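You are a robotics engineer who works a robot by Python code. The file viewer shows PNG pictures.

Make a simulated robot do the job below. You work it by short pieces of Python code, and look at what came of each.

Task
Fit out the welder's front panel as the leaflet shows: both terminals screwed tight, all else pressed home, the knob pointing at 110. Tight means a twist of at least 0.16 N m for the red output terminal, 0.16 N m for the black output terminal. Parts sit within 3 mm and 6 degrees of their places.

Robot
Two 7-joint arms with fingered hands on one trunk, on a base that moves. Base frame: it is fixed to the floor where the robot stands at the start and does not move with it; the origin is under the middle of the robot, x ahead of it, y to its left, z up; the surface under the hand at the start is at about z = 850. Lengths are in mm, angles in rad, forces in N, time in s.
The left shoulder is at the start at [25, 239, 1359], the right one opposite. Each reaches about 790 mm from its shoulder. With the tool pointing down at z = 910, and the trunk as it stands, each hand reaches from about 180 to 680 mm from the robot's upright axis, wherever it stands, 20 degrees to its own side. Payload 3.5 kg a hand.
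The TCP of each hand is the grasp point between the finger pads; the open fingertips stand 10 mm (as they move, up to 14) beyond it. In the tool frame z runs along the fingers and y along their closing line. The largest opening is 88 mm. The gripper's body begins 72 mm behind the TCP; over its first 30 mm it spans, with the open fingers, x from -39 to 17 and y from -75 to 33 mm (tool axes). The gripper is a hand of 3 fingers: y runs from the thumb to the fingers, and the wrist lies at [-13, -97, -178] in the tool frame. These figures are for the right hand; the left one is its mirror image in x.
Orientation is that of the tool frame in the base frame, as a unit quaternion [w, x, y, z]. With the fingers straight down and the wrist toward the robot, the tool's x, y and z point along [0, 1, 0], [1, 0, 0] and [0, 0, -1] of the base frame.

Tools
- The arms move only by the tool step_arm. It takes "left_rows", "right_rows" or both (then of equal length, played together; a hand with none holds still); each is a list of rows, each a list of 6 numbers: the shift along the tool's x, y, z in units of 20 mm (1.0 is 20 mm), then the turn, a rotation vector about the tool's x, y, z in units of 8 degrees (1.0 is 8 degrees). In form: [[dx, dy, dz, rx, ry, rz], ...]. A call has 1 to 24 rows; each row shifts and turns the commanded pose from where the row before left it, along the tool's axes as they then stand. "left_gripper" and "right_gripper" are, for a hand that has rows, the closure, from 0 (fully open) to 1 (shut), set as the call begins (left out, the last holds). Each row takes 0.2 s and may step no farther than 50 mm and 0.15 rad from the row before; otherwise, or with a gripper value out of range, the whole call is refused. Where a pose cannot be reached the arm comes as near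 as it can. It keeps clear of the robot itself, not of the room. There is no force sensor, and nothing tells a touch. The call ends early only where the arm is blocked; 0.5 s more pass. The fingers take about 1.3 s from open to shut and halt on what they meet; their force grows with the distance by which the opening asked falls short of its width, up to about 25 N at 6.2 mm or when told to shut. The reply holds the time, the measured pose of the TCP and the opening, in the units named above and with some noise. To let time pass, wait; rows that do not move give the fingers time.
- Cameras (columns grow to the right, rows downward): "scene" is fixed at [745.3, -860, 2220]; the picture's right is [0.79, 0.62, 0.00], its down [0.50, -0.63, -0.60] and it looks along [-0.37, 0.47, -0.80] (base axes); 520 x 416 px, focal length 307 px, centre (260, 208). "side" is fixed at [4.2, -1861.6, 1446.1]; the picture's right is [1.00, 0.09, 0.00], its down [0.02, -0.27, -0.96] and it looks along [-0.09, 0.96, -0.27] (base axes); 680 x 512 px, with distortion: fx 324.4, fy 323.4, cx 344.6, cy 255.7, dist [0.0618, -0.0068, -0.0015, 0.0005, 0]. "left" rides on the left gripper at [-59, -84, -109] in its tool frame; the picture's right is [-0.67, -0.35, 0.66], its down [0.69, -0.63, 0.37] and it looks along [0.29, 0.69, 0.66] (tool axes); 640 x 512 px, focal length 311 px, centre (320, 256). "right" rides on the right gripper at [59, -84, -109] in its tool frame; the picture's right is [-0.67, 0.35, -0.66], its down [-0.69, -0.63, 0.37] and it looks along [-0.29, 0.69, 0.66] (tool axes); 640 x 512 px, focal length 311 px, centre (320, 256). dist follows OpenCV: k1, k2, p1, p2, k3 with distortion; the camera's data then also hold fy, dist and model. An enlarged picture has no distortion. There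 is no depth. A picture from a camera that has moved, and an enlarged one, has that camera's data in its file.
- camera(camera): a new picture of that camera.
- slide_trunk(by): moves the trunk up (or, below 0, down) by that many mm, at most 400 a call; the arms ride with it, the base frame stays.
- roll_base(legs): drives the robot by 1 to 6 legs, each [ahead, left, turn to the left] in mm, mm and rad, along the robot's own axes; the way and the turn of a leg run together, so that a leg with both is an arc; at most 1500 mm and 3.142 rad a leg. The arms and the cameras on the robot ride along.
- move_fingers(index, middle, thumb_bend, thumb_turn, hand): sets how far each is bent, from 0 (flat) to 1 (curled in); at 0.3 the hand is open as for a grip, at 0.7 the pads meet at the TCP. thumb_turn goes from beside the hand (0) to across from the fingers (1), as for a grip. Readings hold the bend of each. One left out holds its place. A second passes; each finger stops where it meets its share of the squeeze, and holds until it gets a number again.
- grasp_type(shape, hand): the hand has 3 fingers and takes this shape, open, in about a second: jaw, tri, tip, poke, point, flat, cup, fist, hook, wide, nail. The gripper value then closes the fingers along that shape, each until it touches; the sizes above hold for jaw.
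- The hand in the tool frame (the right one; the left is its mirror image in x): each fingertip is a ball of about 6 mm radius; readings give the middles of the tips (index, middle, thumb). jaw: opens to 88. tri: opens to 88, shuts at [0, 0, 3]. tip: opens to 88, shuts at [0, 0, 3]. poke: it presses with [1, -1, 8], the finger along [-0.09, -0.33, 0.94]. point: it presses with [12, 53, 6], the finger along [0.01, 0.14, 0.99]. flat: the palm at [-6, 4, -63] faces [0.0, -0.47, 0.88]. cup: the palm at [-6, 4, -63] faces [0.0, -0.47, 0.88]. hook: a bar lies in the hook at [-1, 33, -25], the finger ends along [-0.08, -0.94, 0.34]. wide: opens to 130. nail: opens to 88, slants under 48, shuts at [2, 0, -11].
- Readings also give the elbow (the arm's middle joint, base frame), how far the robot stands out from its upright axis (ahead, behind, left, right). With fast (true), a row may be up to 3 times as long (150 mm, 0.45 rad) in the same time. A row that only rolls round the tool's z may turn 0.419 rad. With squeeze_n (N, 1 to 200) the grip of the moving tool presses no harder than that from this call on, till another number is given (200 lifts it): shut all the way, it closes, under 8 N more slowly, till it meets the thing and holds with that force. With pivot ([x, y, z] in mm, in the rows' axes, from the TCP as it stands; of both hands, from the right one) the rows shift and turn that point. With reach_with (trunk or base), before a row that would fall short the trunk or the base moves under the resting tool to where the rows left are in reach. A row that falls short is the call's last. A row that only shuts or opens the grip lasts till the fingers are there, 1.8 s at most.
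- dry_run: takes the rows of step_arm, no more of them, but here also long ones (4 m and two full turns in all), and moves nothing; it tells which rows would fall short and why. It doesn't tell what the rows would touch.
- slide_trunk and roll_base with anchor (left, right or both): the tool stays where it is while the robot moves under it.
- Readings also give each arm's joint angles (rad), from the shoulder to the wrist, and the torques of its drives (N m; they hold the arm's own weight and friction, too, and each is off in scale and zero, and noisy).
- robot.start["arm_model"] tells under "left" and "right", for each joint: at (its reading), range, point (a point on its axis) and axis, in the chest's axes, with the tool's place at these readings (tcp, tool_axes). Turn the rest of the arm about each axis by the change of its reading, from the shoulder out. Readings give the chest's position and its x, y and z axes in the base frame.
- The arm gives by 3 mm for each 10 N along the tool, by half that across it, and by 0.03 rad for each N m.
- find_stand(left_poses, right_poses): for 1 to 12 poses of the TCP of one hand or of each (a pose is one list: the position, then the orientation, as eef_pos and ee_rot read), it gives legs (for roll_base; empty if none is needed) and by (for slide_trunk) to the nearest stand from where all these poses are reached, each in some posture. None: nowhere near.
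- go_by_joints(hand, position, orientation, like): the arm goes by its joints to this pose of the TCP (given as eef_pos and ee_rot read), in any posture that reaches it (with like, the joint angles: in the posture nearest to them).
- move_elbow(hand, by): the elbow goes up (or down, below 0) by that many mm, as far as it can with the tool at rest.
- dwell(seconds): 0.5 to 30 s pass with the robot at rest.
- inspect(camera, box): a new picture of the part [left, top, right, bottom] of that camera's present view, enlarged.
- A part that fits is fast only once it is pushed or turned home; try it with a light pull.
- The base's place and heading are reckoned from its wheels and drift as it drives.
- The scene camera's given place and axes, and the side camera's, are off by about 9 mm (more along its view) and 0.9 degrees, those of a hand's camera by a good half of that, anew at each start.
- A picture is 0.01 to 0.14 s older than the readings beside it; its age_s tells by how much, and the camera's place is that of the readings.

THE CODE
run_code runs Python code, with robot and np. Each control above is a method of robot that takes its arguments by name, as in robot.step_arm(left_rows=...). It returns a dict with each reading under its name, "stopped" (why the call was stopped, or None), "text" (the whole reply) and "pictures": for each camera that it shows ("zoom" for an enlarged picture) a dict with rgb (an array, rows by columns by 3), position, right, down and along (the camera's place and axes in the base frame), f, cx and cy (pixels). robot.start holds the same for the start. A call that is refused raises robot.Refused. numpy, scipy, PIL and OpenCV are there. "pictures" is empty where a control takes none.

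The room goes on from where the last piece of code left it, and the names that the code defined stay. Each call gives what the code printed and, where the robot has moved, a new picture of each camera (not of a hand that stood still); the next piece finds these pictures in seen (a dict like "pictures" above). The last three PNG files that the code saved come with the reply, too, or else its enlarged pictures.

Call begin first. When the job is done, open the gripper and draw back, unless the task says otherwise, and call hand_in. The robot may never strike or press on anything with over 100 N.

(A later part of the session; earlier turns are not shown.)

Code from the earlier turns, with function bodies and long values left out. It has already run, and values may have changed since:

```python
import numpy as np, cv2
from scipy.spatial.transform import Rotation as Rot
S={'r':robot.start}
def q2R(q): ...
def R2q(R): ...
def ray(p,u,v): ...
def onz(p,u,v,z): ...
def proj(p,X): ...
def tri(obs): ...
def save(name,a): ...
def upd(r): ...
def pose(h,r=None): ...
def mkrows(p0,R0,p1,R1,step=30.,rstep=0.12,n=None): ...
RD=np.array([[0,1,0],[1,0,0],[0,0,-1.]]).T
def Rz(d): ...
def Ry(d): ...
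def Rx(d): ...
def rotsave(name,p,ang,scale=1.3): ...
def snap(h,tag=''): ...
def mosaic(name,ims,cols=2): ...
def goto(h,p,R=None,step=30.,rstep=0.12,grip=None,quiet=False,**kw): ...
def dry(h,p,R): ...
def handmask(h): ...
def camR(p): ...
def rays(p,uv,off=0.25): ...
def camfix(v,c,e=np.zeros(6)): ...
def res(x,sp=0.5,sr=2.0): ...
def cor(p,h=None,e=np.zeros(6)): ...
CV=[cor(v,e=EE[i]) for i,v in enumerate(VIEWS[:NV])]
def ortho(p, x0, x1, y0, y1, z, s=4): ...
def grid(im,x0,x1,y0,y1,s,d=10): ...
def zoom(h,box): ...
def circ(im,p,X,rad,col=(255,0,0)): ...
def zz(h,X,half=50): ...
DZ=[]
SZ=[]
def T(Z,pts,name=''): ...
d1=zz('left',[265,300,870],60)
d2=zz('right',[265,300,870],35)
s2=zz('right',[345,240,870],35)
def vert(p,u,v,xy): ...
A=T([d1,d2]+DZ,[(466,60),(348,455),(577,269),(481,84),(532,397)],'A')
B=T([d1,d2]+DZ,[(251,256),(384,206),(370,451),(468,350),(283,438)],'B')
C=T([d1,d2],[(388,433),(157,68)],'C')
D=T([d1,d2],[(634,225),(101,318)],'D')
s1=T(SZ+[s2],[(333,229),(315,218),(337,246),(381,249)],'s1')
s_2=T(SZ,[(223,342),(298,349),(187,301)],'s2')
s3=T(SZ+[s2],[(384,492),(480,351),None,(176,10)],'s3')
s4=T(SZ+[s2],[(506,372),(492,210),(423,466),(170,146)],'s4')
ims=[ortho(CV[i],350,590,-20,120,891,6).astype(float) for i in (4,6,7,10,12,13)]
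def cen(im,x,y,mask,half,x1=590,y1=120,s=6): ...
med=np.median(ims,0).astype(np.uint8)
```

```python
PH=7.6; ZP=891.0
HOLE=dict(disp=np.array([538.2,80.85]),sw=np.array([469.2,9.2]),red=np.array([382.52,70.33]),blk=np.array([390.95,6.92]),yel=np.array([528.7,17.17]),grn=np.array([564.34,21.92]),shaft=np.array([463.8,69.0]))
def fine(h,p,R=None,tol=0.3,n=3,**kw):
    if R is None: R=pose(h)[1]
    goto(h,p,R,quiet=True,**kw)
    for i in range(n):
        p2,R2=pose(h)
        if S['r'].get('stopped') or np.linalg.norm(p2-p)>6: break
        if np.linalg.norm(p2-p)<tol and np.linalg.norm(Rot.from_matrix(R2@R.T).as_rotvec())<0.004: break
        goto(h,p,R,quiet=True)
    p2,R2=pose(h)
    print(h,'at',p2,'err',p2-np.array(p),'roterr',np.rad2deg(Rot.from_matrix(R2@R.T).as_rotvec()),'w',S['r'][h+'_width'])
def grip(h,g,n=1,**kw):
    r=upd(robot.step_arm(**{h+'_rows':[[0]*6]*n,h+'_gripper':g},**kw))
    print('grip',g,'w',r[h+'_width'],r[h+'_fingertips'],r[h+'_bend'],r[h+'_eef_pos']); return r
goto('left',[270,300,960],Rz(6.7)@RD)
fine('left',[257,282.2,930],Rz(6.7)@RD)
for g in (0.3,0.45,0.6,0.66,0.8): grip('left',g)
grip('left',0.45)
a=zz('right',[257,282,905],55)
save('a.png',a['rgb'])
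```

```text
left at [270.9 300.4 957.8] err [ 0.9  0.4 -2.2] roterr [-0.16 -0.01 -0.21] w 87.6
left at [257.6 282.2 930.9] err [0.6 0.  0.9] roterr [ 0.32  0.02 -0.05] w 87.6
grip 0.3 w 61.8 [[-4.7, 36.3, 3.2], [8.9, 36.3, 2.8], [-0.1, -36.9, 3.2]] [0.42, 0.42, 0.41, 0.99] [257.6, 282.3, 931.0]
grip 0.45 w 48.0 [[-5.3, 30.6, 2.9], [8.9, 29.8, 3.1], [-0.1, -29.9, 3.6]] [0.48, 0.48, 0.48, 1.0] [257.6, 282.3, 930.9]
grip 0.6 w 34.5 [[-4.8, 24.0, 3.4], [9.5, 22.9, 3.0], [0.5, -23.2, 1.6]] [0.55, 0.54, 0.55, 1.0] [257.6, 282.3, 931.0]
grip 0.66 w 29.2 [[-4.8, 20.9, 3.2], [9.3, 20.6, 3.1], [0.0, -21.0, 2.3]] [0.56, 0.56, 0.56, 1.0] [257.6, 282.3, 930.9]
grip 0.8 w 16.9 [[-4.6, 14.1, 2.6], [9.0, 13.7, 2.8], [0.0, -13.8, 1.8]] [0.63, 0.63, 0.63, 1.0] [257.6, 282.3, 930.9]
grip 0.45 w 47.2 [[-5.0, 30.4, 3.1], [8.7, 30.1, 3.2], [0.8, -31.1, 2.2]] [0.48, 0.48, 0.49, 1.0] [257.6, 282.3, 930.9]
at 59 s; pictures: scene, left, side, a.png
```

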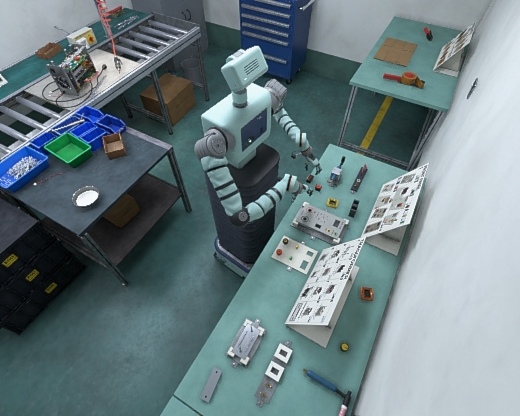

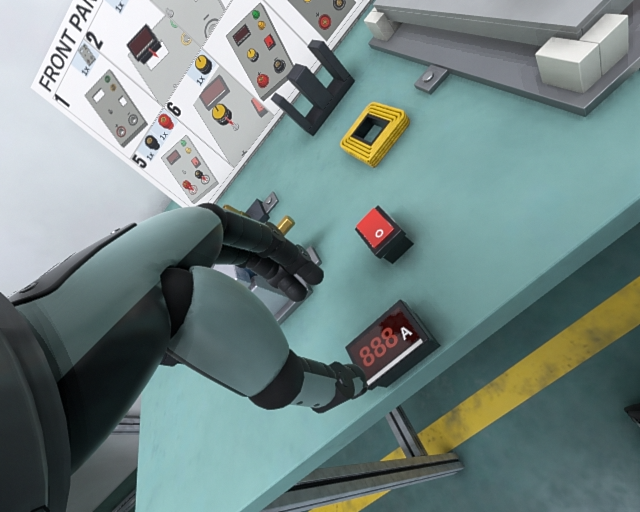

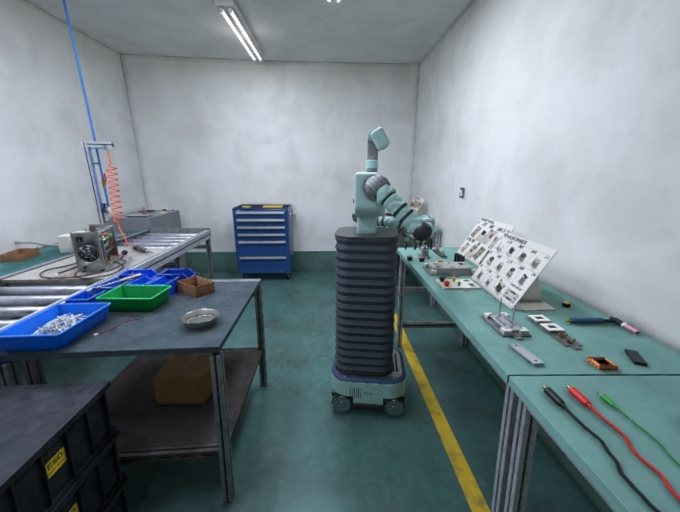

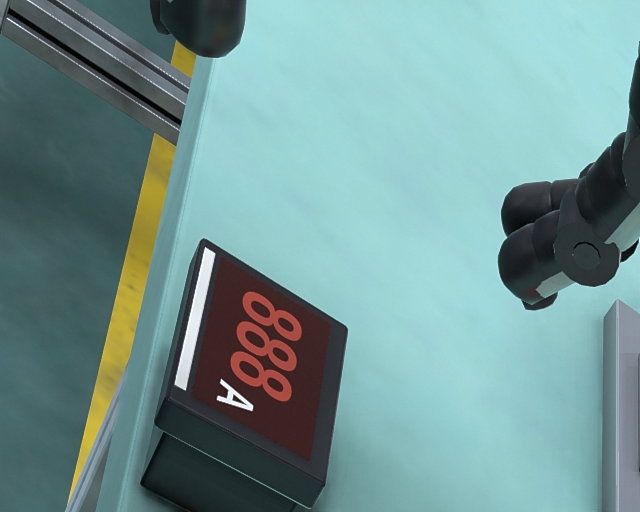

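```python
goto('left',[257,282.2,895],Rz(6.7)@RD,step=15)
fine('left',[257,282.2,876],Rz(6.7)@RD,step=8,tol=0.6)
a=zz('right',[257,282,880],50); b=zz('left',[257,282,876],70)
mosaic('a.png',[a,b])
```

```text
left at [257.3 282.6 894.9] err [ 0.3  0.4 -0.1] roterr [ 0.32  0.02 -0.05] w 47.6
left at [257.8 281.8 874.7] err [ 0.8 -0.4 -1.3] roterr [-0.24 -0.1  -0.05] w 47.6
at 62 s; pictures: scene, left, side, a.png
```

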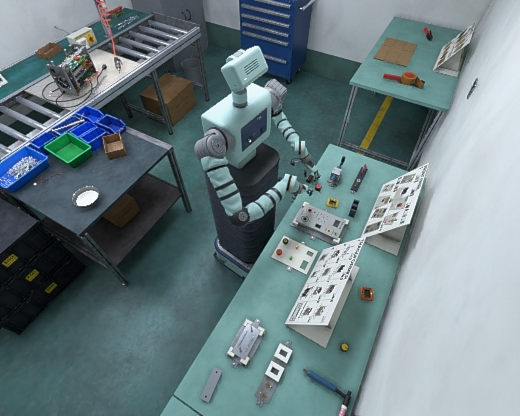

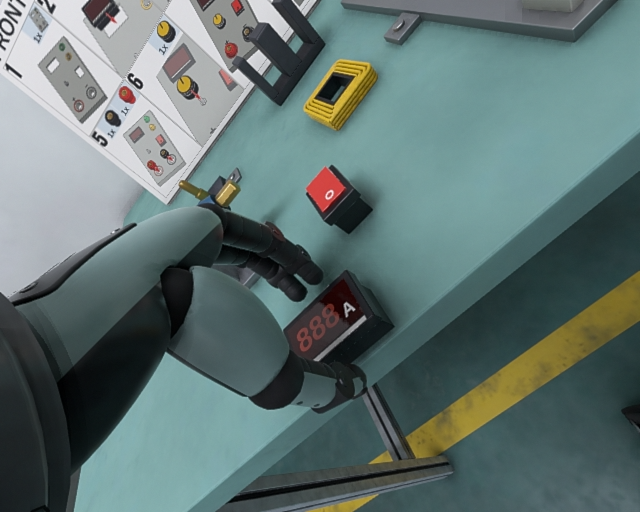

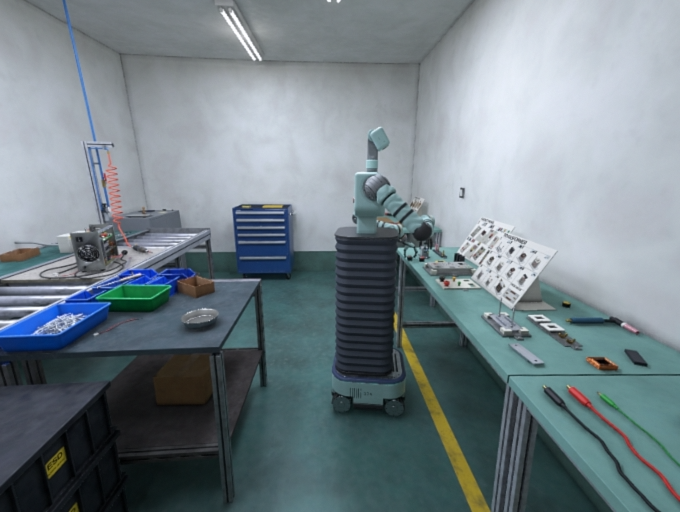

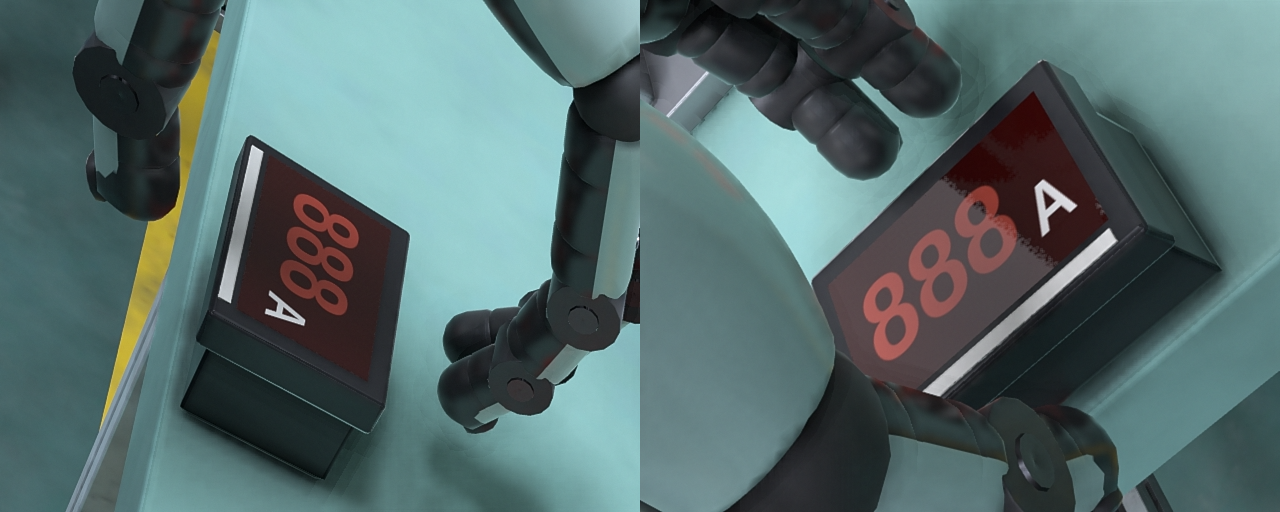

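```python
def rel(h,d=(0,0,0),rz=0,n=1,g=None,show=True,**kw):
    # base-frame shift and yaw (deg), added to the commanded pose
    p0,R0=pose(h)
    rows=mkrows(p0,R0,p0+np.array(d,float),Rz(rz)@R0,n=n)
    a={h+'_rows':rows}
    if g is not None:a[h+'_gripper']=g
    r=upd(robot.step_arm(**a,**kw))
    extra=[l for l in r['text'].split('\n') if not l.split(':')[0] in r and 'joints allow' not in l]
    if extra: print('  !!',extra)
    p,R=pose(h)
    if show: print(h,p,'yaw',round(yaw(h),2),'tilt',np.degrees(R[:2,2]),'w',r[h+'_width'],'tq',r[h+'_joint torques'])
    return r
def yaw(h):
    R=pose(h)[1]; return float(np.degrees(np.arctan2(R[1,1],R[0,1])))
rel('left',(0,0,1))
grip('left',1.0,squeeze_n=6)
grip('left',1.0,n=3,squeeze_n=15)
a=zz('right',[257,282,880],50); b=zz('left',[257,282,876],70)
rel('left',(0,0,24),n=3)
c=zz('right',[257,282,900],50); d=zz('left',[257,282,900],70)
mosaic('a.png',[a,b,c,d])
```

```text
left [258.9 281.7 876.4] yaw 6.65 tilt [ 0.09 -0.24] w 47.6 tq [-0.25, 5.09, 2.32, 3.88, -0.06, 0.13, -0.02]
grip 1.0 w 27.4 [[-5.2, 19.2, 3.4], [9.1, 19.4, 3.7], [0.4, -21.1, 2.0]] [0.58, 0.58, 0.57, 1.0] [258.8, 281.8, 876.4]
grip 1.0 w 24.7 [[-5.1, 18.2, 2.9], [9.9, 18.5, 5.2], [0.1, -20.3, 2.2]] [0.59, 0.59, 0.58, 1.0] [258.9, 281.8, 876.5]
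left [257.2 281.8 901.8] yaw 6.65 tilt [ 0.09 -0.24] w 24.5 tq [0.81, 4.27, 2.2, 4.11, -0.12, 0.19, -0.01]
at 66 s; pictures: scene, left, side, a.png
```

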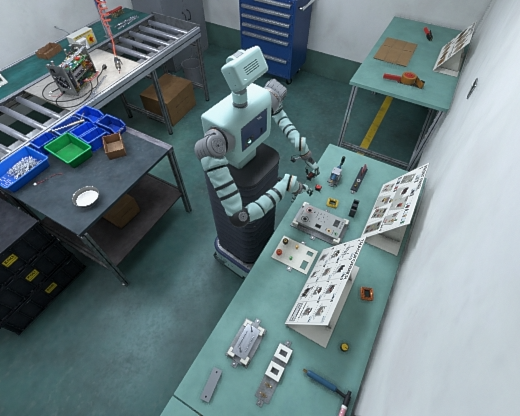

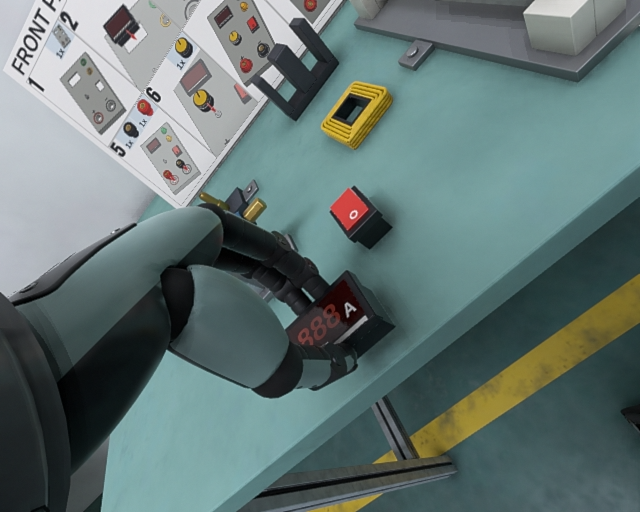

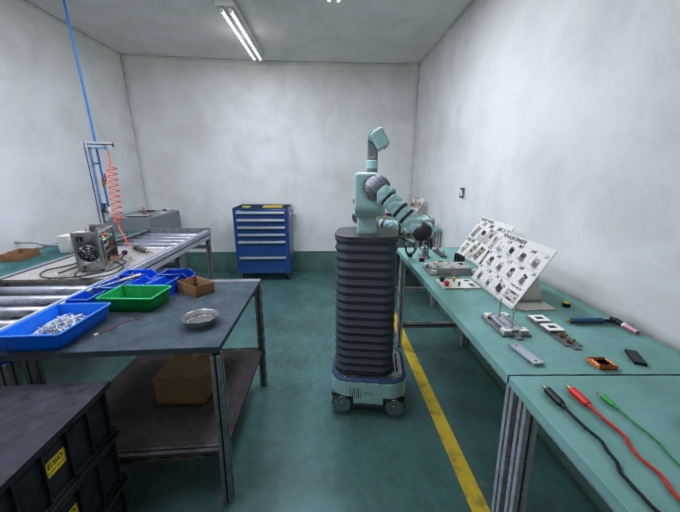

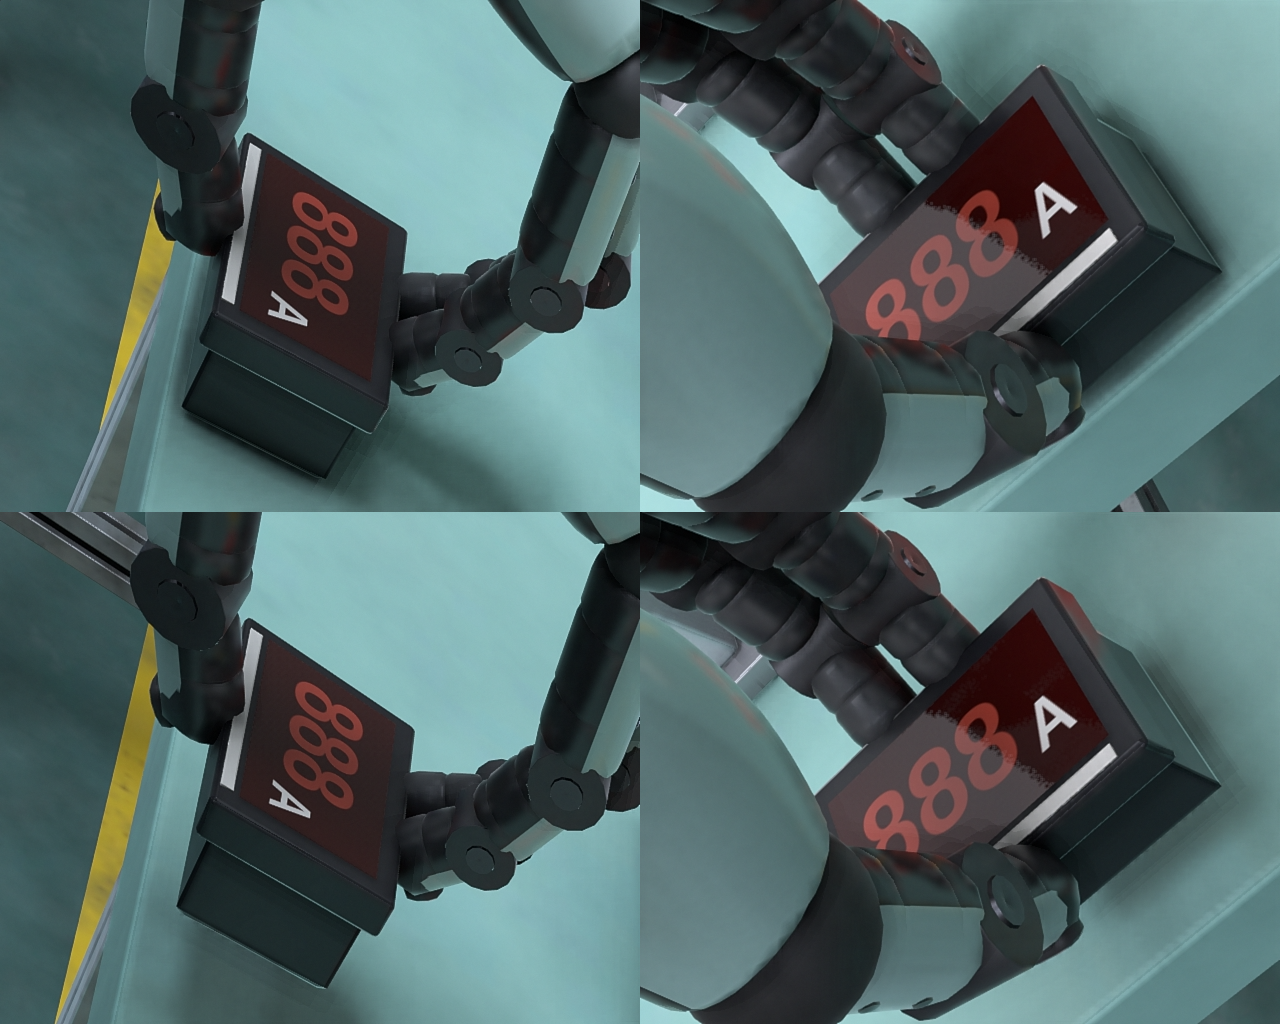

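```python
print('leaflet corners',T([CV[8],CV[9],CV[13]],[(173,178),(262,262),(262,287)]),T([CV[9],CV[13]],[(454,65),(434,43)]))
goto('right',[330,0,1020],Rz(50)@RD)
goto('right',[440,-90,1000],Rz(38)@RD)
rel('left',(0,0,80),n=4)
goto('left',[420,190,985],Rz(PH+0.0)@RD,step=25)
goto('left',[540,80.5,950],Rz(PH)@RD,step=25)
goto('left',[540,80.5,922],Rz(PH)@RD,step=10)
a=zz('right',[538,81,900],42); b=zz('left',[538,81,905],70)
mosaic('a.png',[cv2.resize(x['rgb'],None,fx=1.5,fy=1.5,interpolation=cv2.INTER_CUBIC) for x in (a,b)])
```

```text
[556.7  -79.38 852.48] [0.41 0.96 0.59]
 [ 709.56  -60.33 1114.67] [0.06 0.06]
leaflet corners [556.7  -79.38 852.48] [ 709.56  -60.33 1114.67]
right at [ 330.5    2.  1019.2] err [ 0.5  2.  -0.8] roterr [-0.05 -0.47  0.01] w 87.8
right at [439.3 -91.1 999.9] err [-0.7 -1.1 -0.1] roterr [-0.21  0.1   0.05] w 87.8
left [257.8 280.2 981.7] yaw 6.65 tilt [ 0.09 -0.24] w 24.5 tq [1.08, 4.52, 2.63, 3.62, -0.2, 0.16, 0.0]
left at [420.2 190.  984. ] err [ 0.2  0.  -1. ] roterr [ 0.25 -0.06  0.1 ] w 24.5
left at [540.3  79.9 949.1] err [ 0.3 -0.6 -0.9] roterr [0.16 0.01 0.1 ] w 24.1
left at [538.   81.5 922.7] err [-2.   1.   0.7] roterr [-0.15 -0.17 -0.38] w 24.2
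at 75 s; pictures: scene, right, left, side, a.png
```

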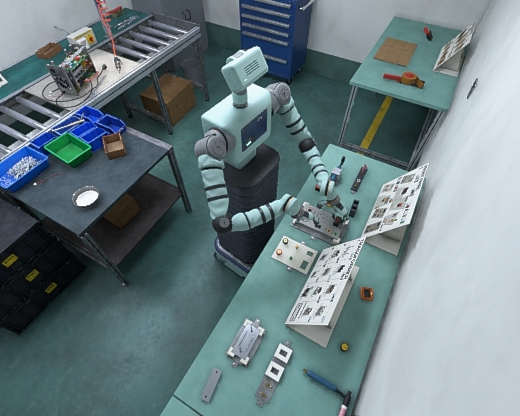

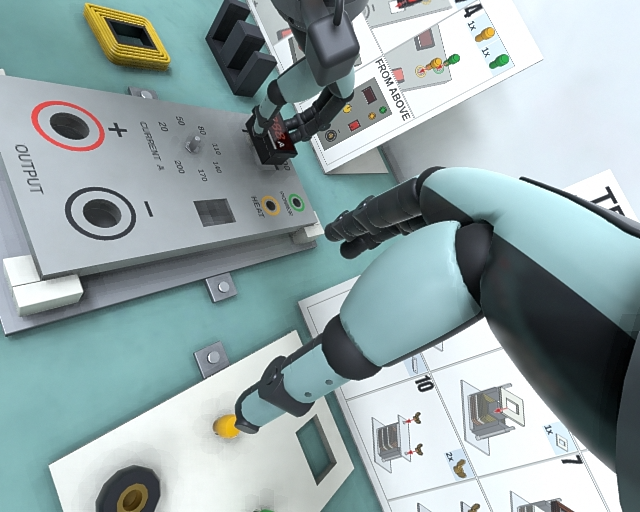

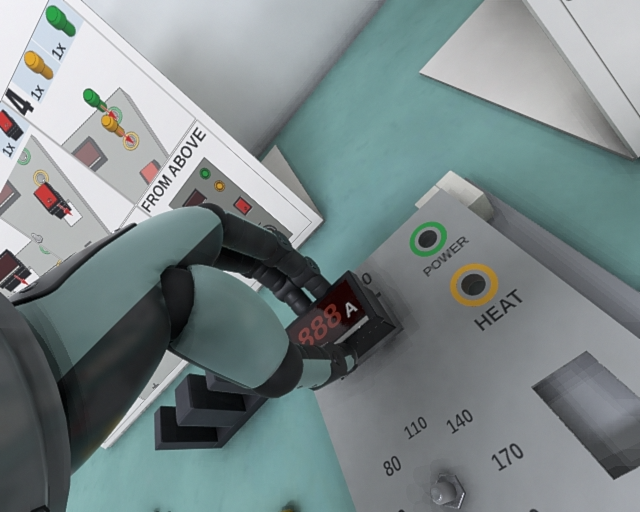

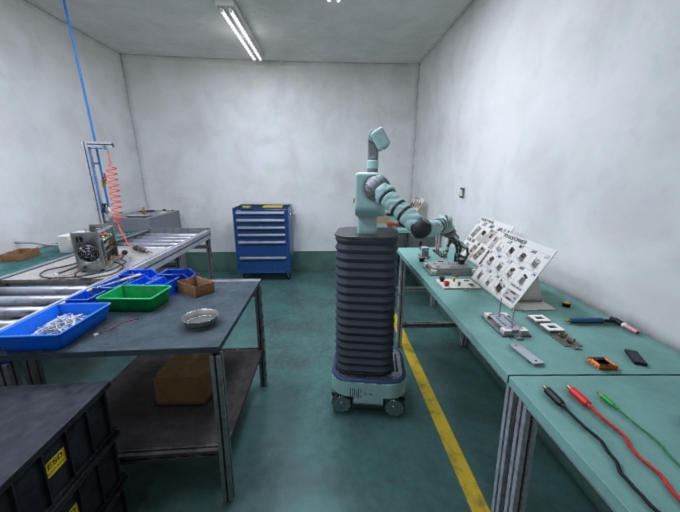

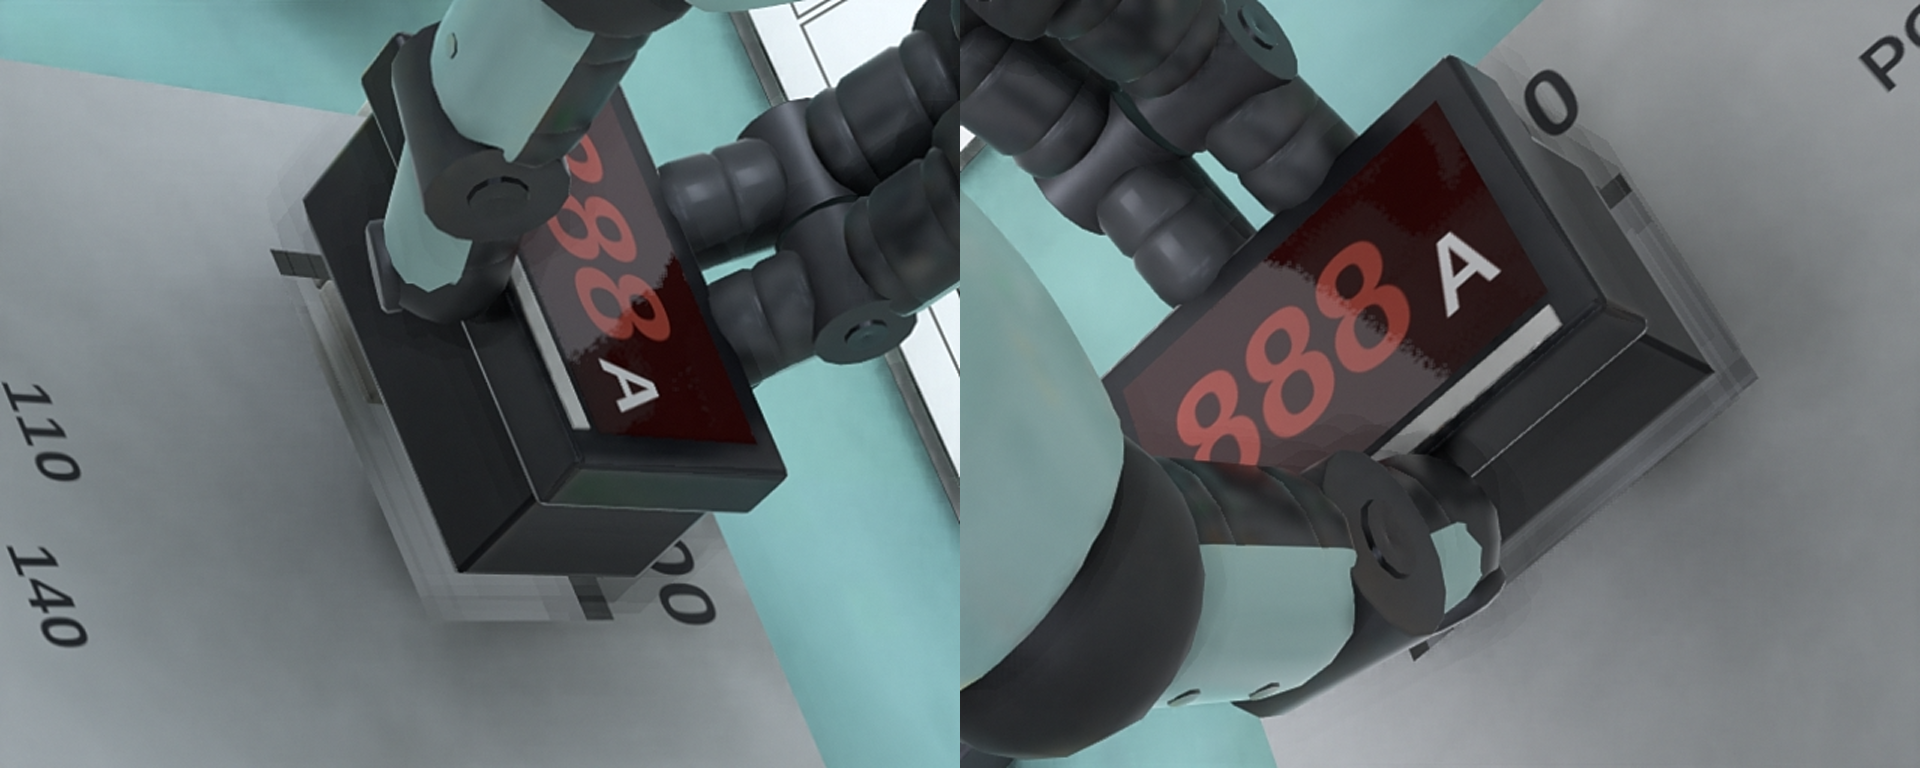

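```python
k=1/1.5
def sc(*p): return [None if x is None else (x[0]*k,x[1]*k) for x in p]
U=np.array([np.cos(np.radians(PH)),np.sin(np.radians(PH)),0]); V=np.array([-U[1],U[0],0])
def loc(X,name): 
    d=np.array(X)-np.r_[HOLE[name],ZP]; return np.array([d@U,d@V,d[2]])
nr=T([a,b],sc((458,571),(753,373)),'body nr'); print(loc(nr,'disp'))
print('body nl',loc(onz(a,303*k,202*k,nr[2]),'disp'),'fr',loc(onz(a,634*k,576*k,nr[2]),'disp'))
for n,pa,pb in [('nl',(270,249),(455,661)),('nr',(430,620),(798,378)),('fr',(613,619),(660,172))]:
    print(n,loc(T([a,b],sc(pa,pb)),'disp'),loc(onz(a,pa[0]*k,pa[1]*k,ZP),'disp'),loc(onz(b,pb[0]*k,pb[1]*k,ZP),'disp'))
for n,pa,pb in [('top nr',(581,460),(641,298)),('top fr',(786,474),(490,57)),('fl nr',(543,503),(686,329))]:
    print(n,loc(T([a,b],sc(pa,pb)),'disp'))
```

```text
body nr [527.82  57.93 897.88] [0.1 0.1]
[-13.32 -21.34   6.88]
body nl [-12.59  23.73   6.88] fr [ 12.12 -21.8    6.88]
 [522.5  102.37 890.36] [0.11 0.11]
nl [-12.72  23.4   -0.64] [-13.31  22.76   0.  ] [-13.07  23.14   0.  ]
 [528.87  57.01 889.96] [0.13 0.13]
nr [-12.4  -22.39  -1.04] [-13.31 -23.12   0.  ] [-13.   -22.57   0.  ]
 [555.86  60.66 889.75] [0. 0.]
fr [ 14.83 -22.35  -1.25] [ 13.49 -23.11   0.  ] [ 13.97 -22.69   0.  ]
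 [526.26  54.9  922.32] [0.1 0.1]
top nr [-15.26 -24.14  31.32]
 [556.09  59.11 921.55] [0.14 0.14]
top fr [ 14.86 -23.91  30.55]
 [526.16  55.11 914.95] [0.37 0.37]
fl nr [-15.34 -23.92  23.95]
at 75 s; pictures: none, as the robot has not moved
```

```python
def look(X,hr=42,hl=70,name='a.png'):
    global a,b
    a=zz('right',X,hr); b=zz('left',X,hl)
    mosaic(name,[cv2.resize(x['rgb'],None,fx=1.5,fy=1.5,interpolation=cv2.INTER_CUBIC) for x in (a,b)])
rel('left',1.4*U-0.4*V+[0,0,-5.5],rz=0.5,n=2)
look([538,81,898])
```

```text
left [540.2  81.2 917.5] yaw 7.7 tilt [ 0.17 -0.15] w 24.2 tq [12.92, -0.33, 3.04, 3.37, -0.21, 0.15, 0.0]
at 76 s; pictures: scene, left, side, a.png
```

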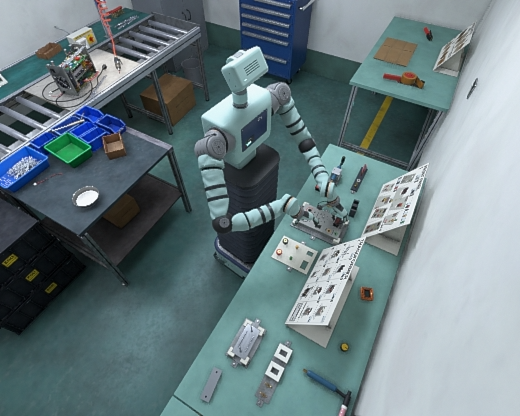

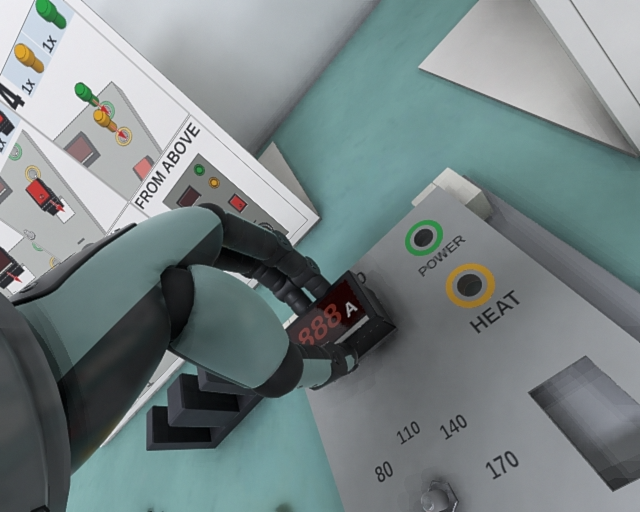

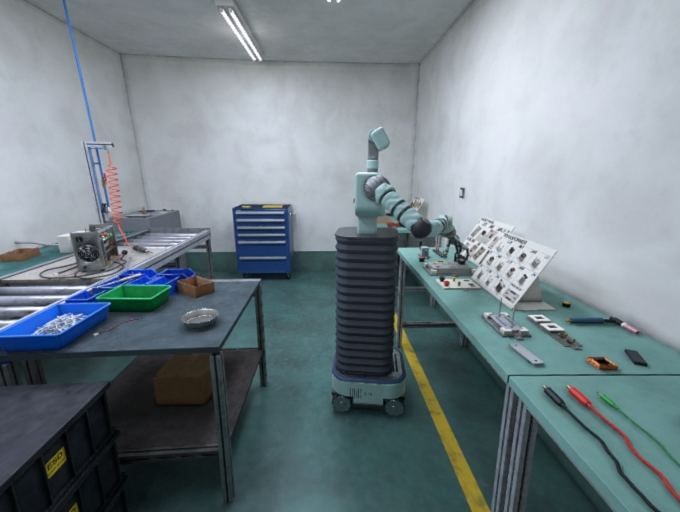

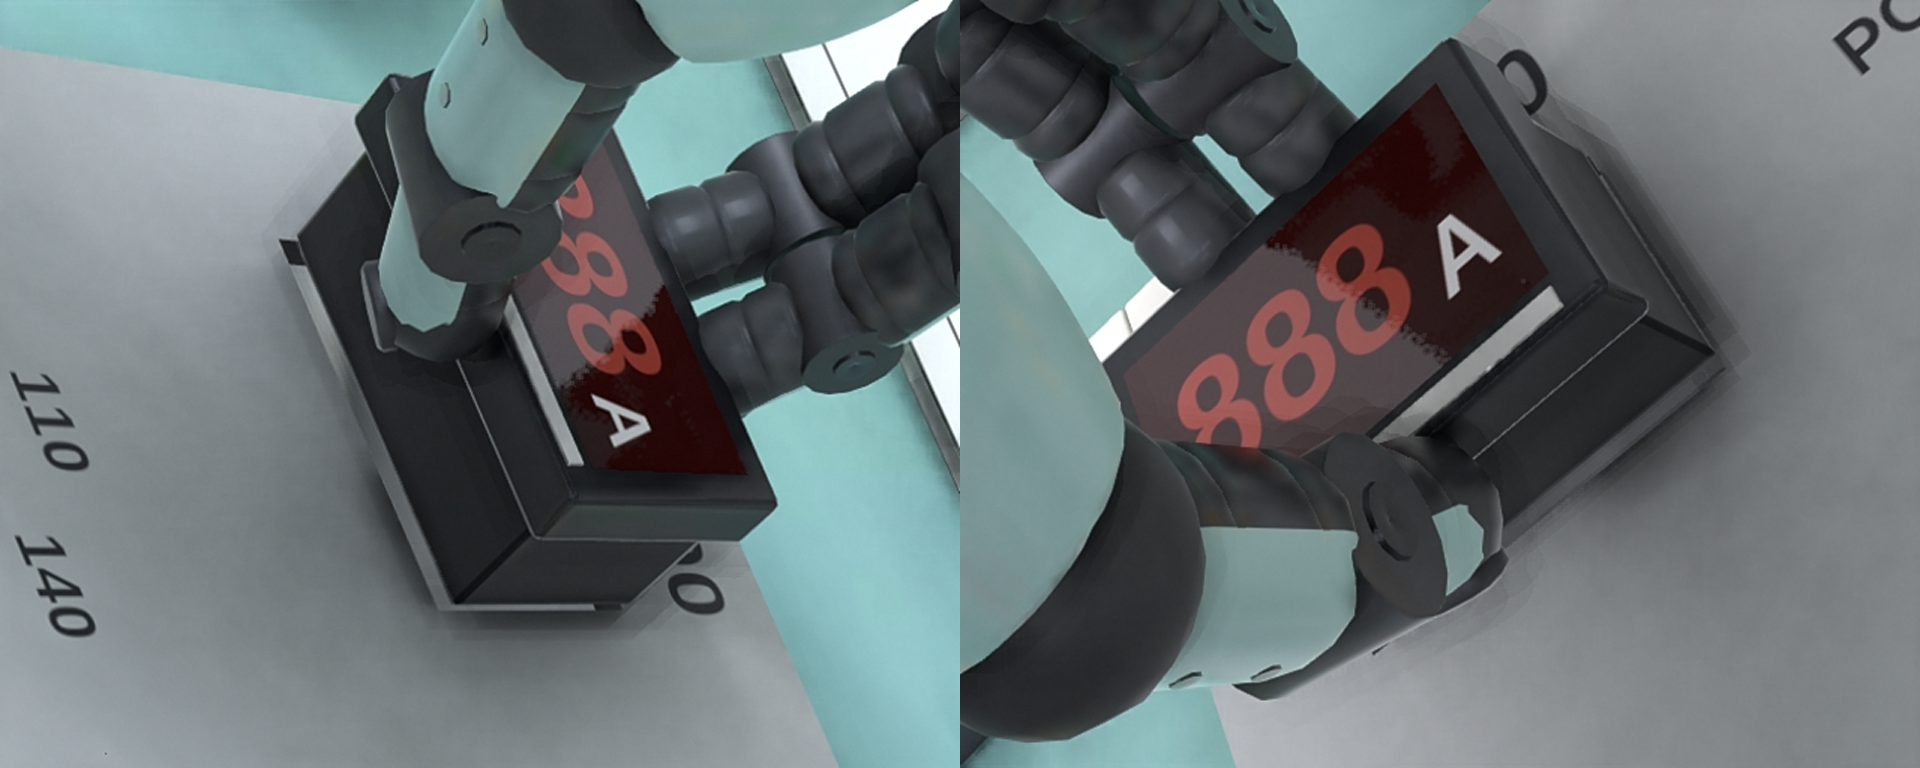

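```python
nr=T([a,b],sc((453,603),(755,353)),'body nr'); hn=T([a,b],sc((440,610),(772,366)),'hole nr')
print(loc(nr,'disp')-loc(hn,'disp'))
for i in range(2): rel('left',[0,0,-3],n=2)
look([538,81,898])
```

```text
body nr [529.95  57.18 891.35] [0.09 0.09]
hole nr [528.32  56.44 890.82] [0.1 0.1]
[1.71 0.52 0.53]
left [541.2  79.8 913.9] yaw 7.7 tilt [ 0.17 -0.15] w 24.2 tq [12.64, 0.09, 2.71, 3.65, -0.19, 0.2, -0.02]
left [541.5  79.7 910.5] yaw 7.7 tilt [ 0.17 -0.15] w 24.1 tq [12.78, -0.23, 3.38, 3.72, -0.11, 0.14, 0.05]
at 77 s; pictures: scene, left, side, a.png
```

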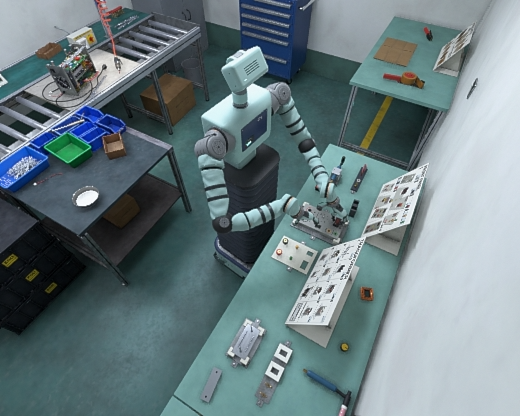

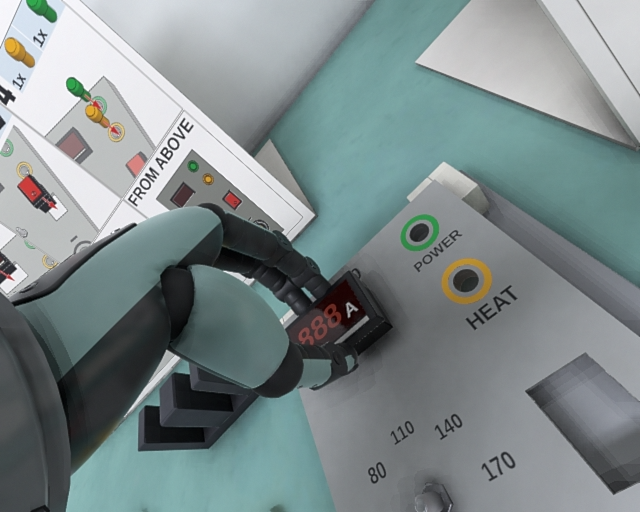

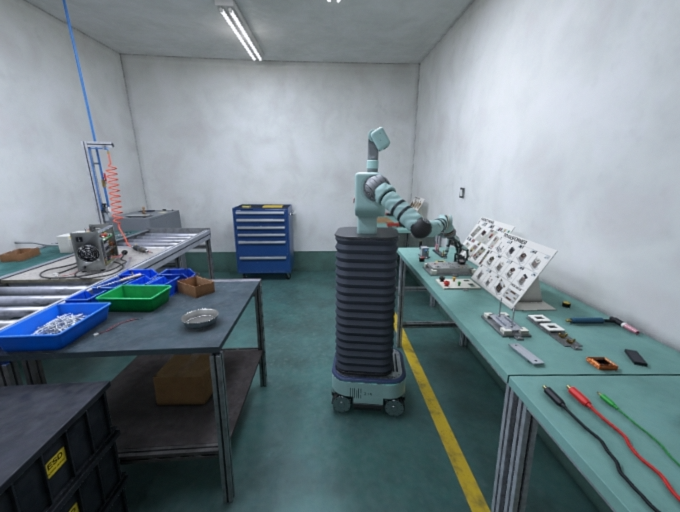

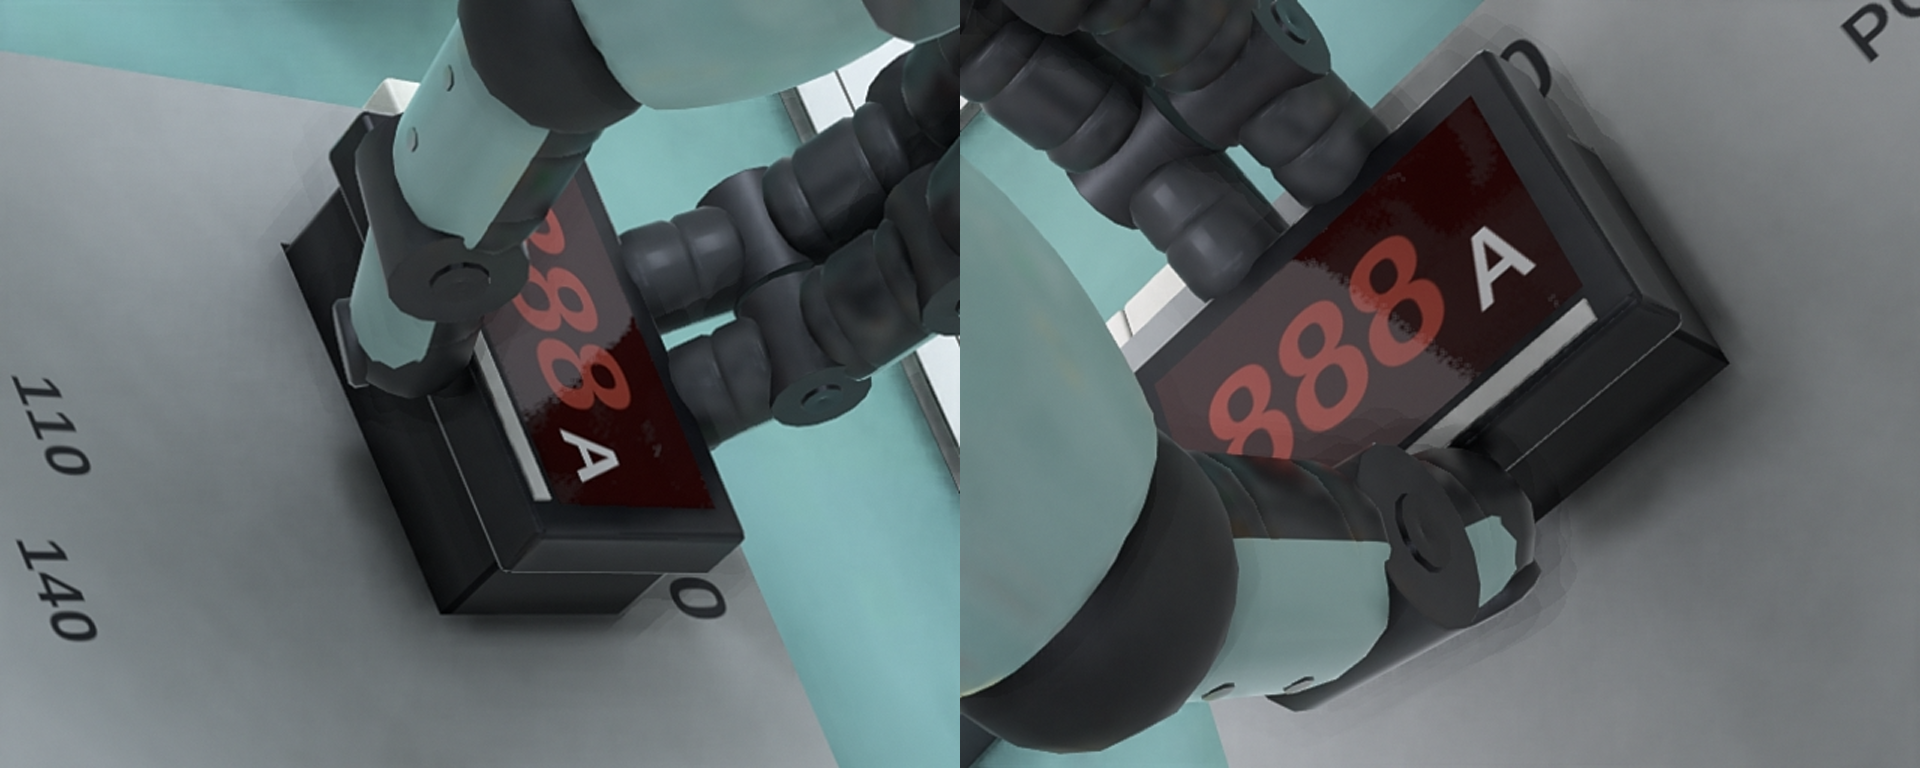

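```python
rel('left',[-0.8,0.5,-3.5],n=2)
rel('left',[0,0,-3.5],n=2)
print(S['r']['left_fingertips'])
look([538,81,898])
```

```text
left [540.3  80.5 907.9] yaw 7.7 tilt [ 0.25 -0.06] w 24.1 tq [12.33, 0.32, 2.9, 3.58, -0.09, 0.07, 0.02]
left [538.6  81.9 904.1] yaw 7.7 tilt [ 0.17 -0.15] w 24.1 tq [11.59, 1.06, 2.86, 3.59, -0.11, 0.06, 0.0]
[[-6.2, 17.7, 2.7], [9.5, 18.2, 2.8], [0.1, -19.5, 3.0]]
at 78 s; pictures: scene, left, side, a.png
```

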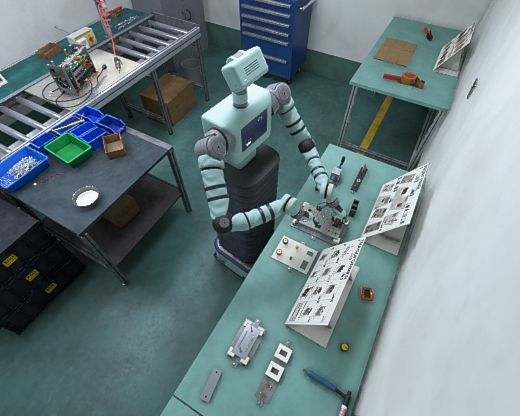

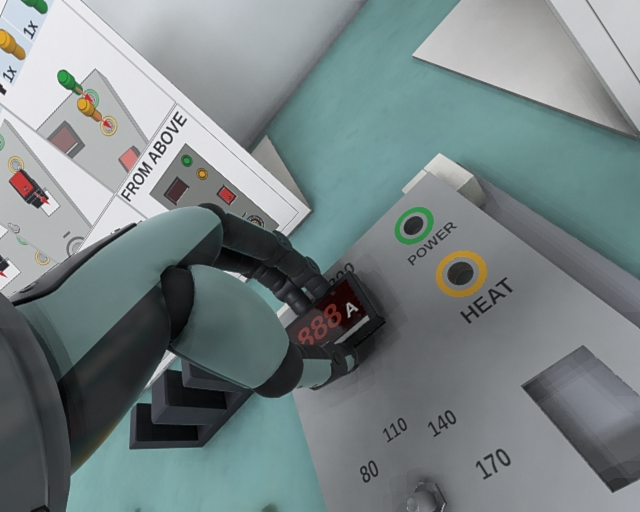

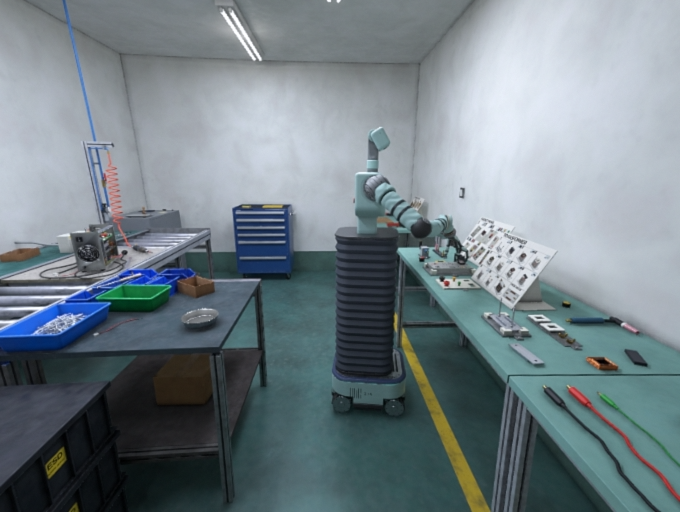

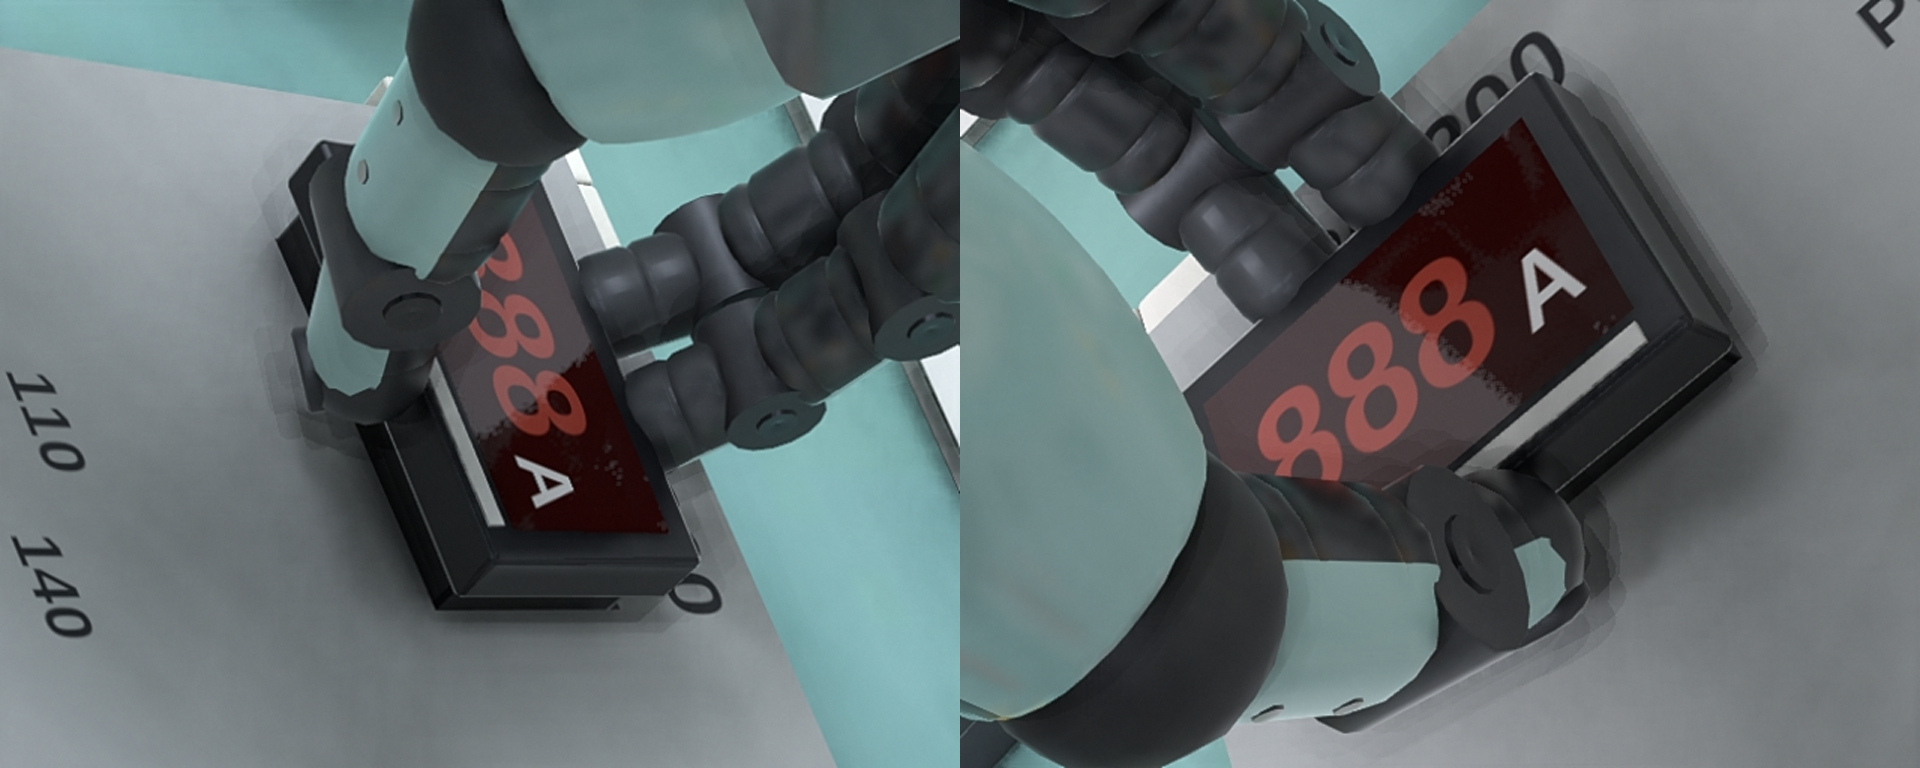

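```python
AM=robot.start['arm_model']
def jac(h,r=None):
    r=r or S['r']; m=AM[h]; q=np.array(r[h+'_joint angles'])-np.array(m['at'])
    R=np.eye(3); t=np.zeros(3); P=[];A=[]
    for i in range(7):
        p=R@np.array(m['point'][i])+t; ax=R@np.array(m['axis'][i]); P.append(p);A.append(ax)
        Ri=Rot.from_rotvec(ax/np.linalg.norm(ax)*q[i]).as_matrix(); R=Ri@R; t=Ri@(t-p)+p
    tcp=R@np.array(m['tcp'])+t
    C=np.array(r['chest axes']).T
    J=np.array([np.r_[C@np.cross(A[i],tcp-P[i])/1000,C@A[i]] for i in range(7)])
    return J, C@tcp+np.array(r['chest position'])
TW=1/np.array([0.5,0.5,0.3,0.3,0.07,0.07,0.05])
def tq(h,n=3):
    L=[S['r'][h+'_joint torques']]
    for i in range(n-1): L.append(upd(robot.dwell(seconds=0.5))[h+'_joint torques'])
    return np.mean(L,0)
def force(h,t0,t1=None):
    if t1 is None: t1=np.array(S['r'][h+'_joint torques'])
    J,_=jac(h); F=np.linalg.lstsq(J[:,:3]*TW[:,None],-(t1-t0)*TW,rcond=None)[0]; return F
print(jac('left')[1],pose('left')[0])
grip('left',0.5,squeeze_n=200)
rel('left',[0,0,22],n=3)
grip('left',1.0)
fine('left',[538.2,80.0,917],Rz(PH)@RD,tol=0.8,n=1)
look([538,81,898])
```

```text
[537.75  81.38 905.98] [538.6  81.9 904.1]
grip 0.5 w 42.2 [[-4.9, 28.2, 3.8], [8.5, 27.5, 4.5], [0.6, -29.2, 2.8]] [0.5, 0.5, 0.51, 1.0] [538.4, 81.9, 904.2]
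left [539.4  80.9 926.6] yaw 7.7 tilt [ 0.33 -0.14] w 42.2 tq [12.72, 1.15, 3.6, 3.36, -0.15, 0.08, -0.01]
grip 1.0 w 0.0 [[-5.2, 1.3, 3.3], [9.2, -0.2, 3.2], [0.3, -4.2, 2.2]] [0.7, 0.72, 0.7, 1.0] [539.4, 81.0, 926.4]
left at [538.5  80.8 917.8] err [0.3 0.8 0.8] roterr [0.15 0.17 0.1 ] w 0.0
at 84 s; pictures: scene, left, side, a.png
```

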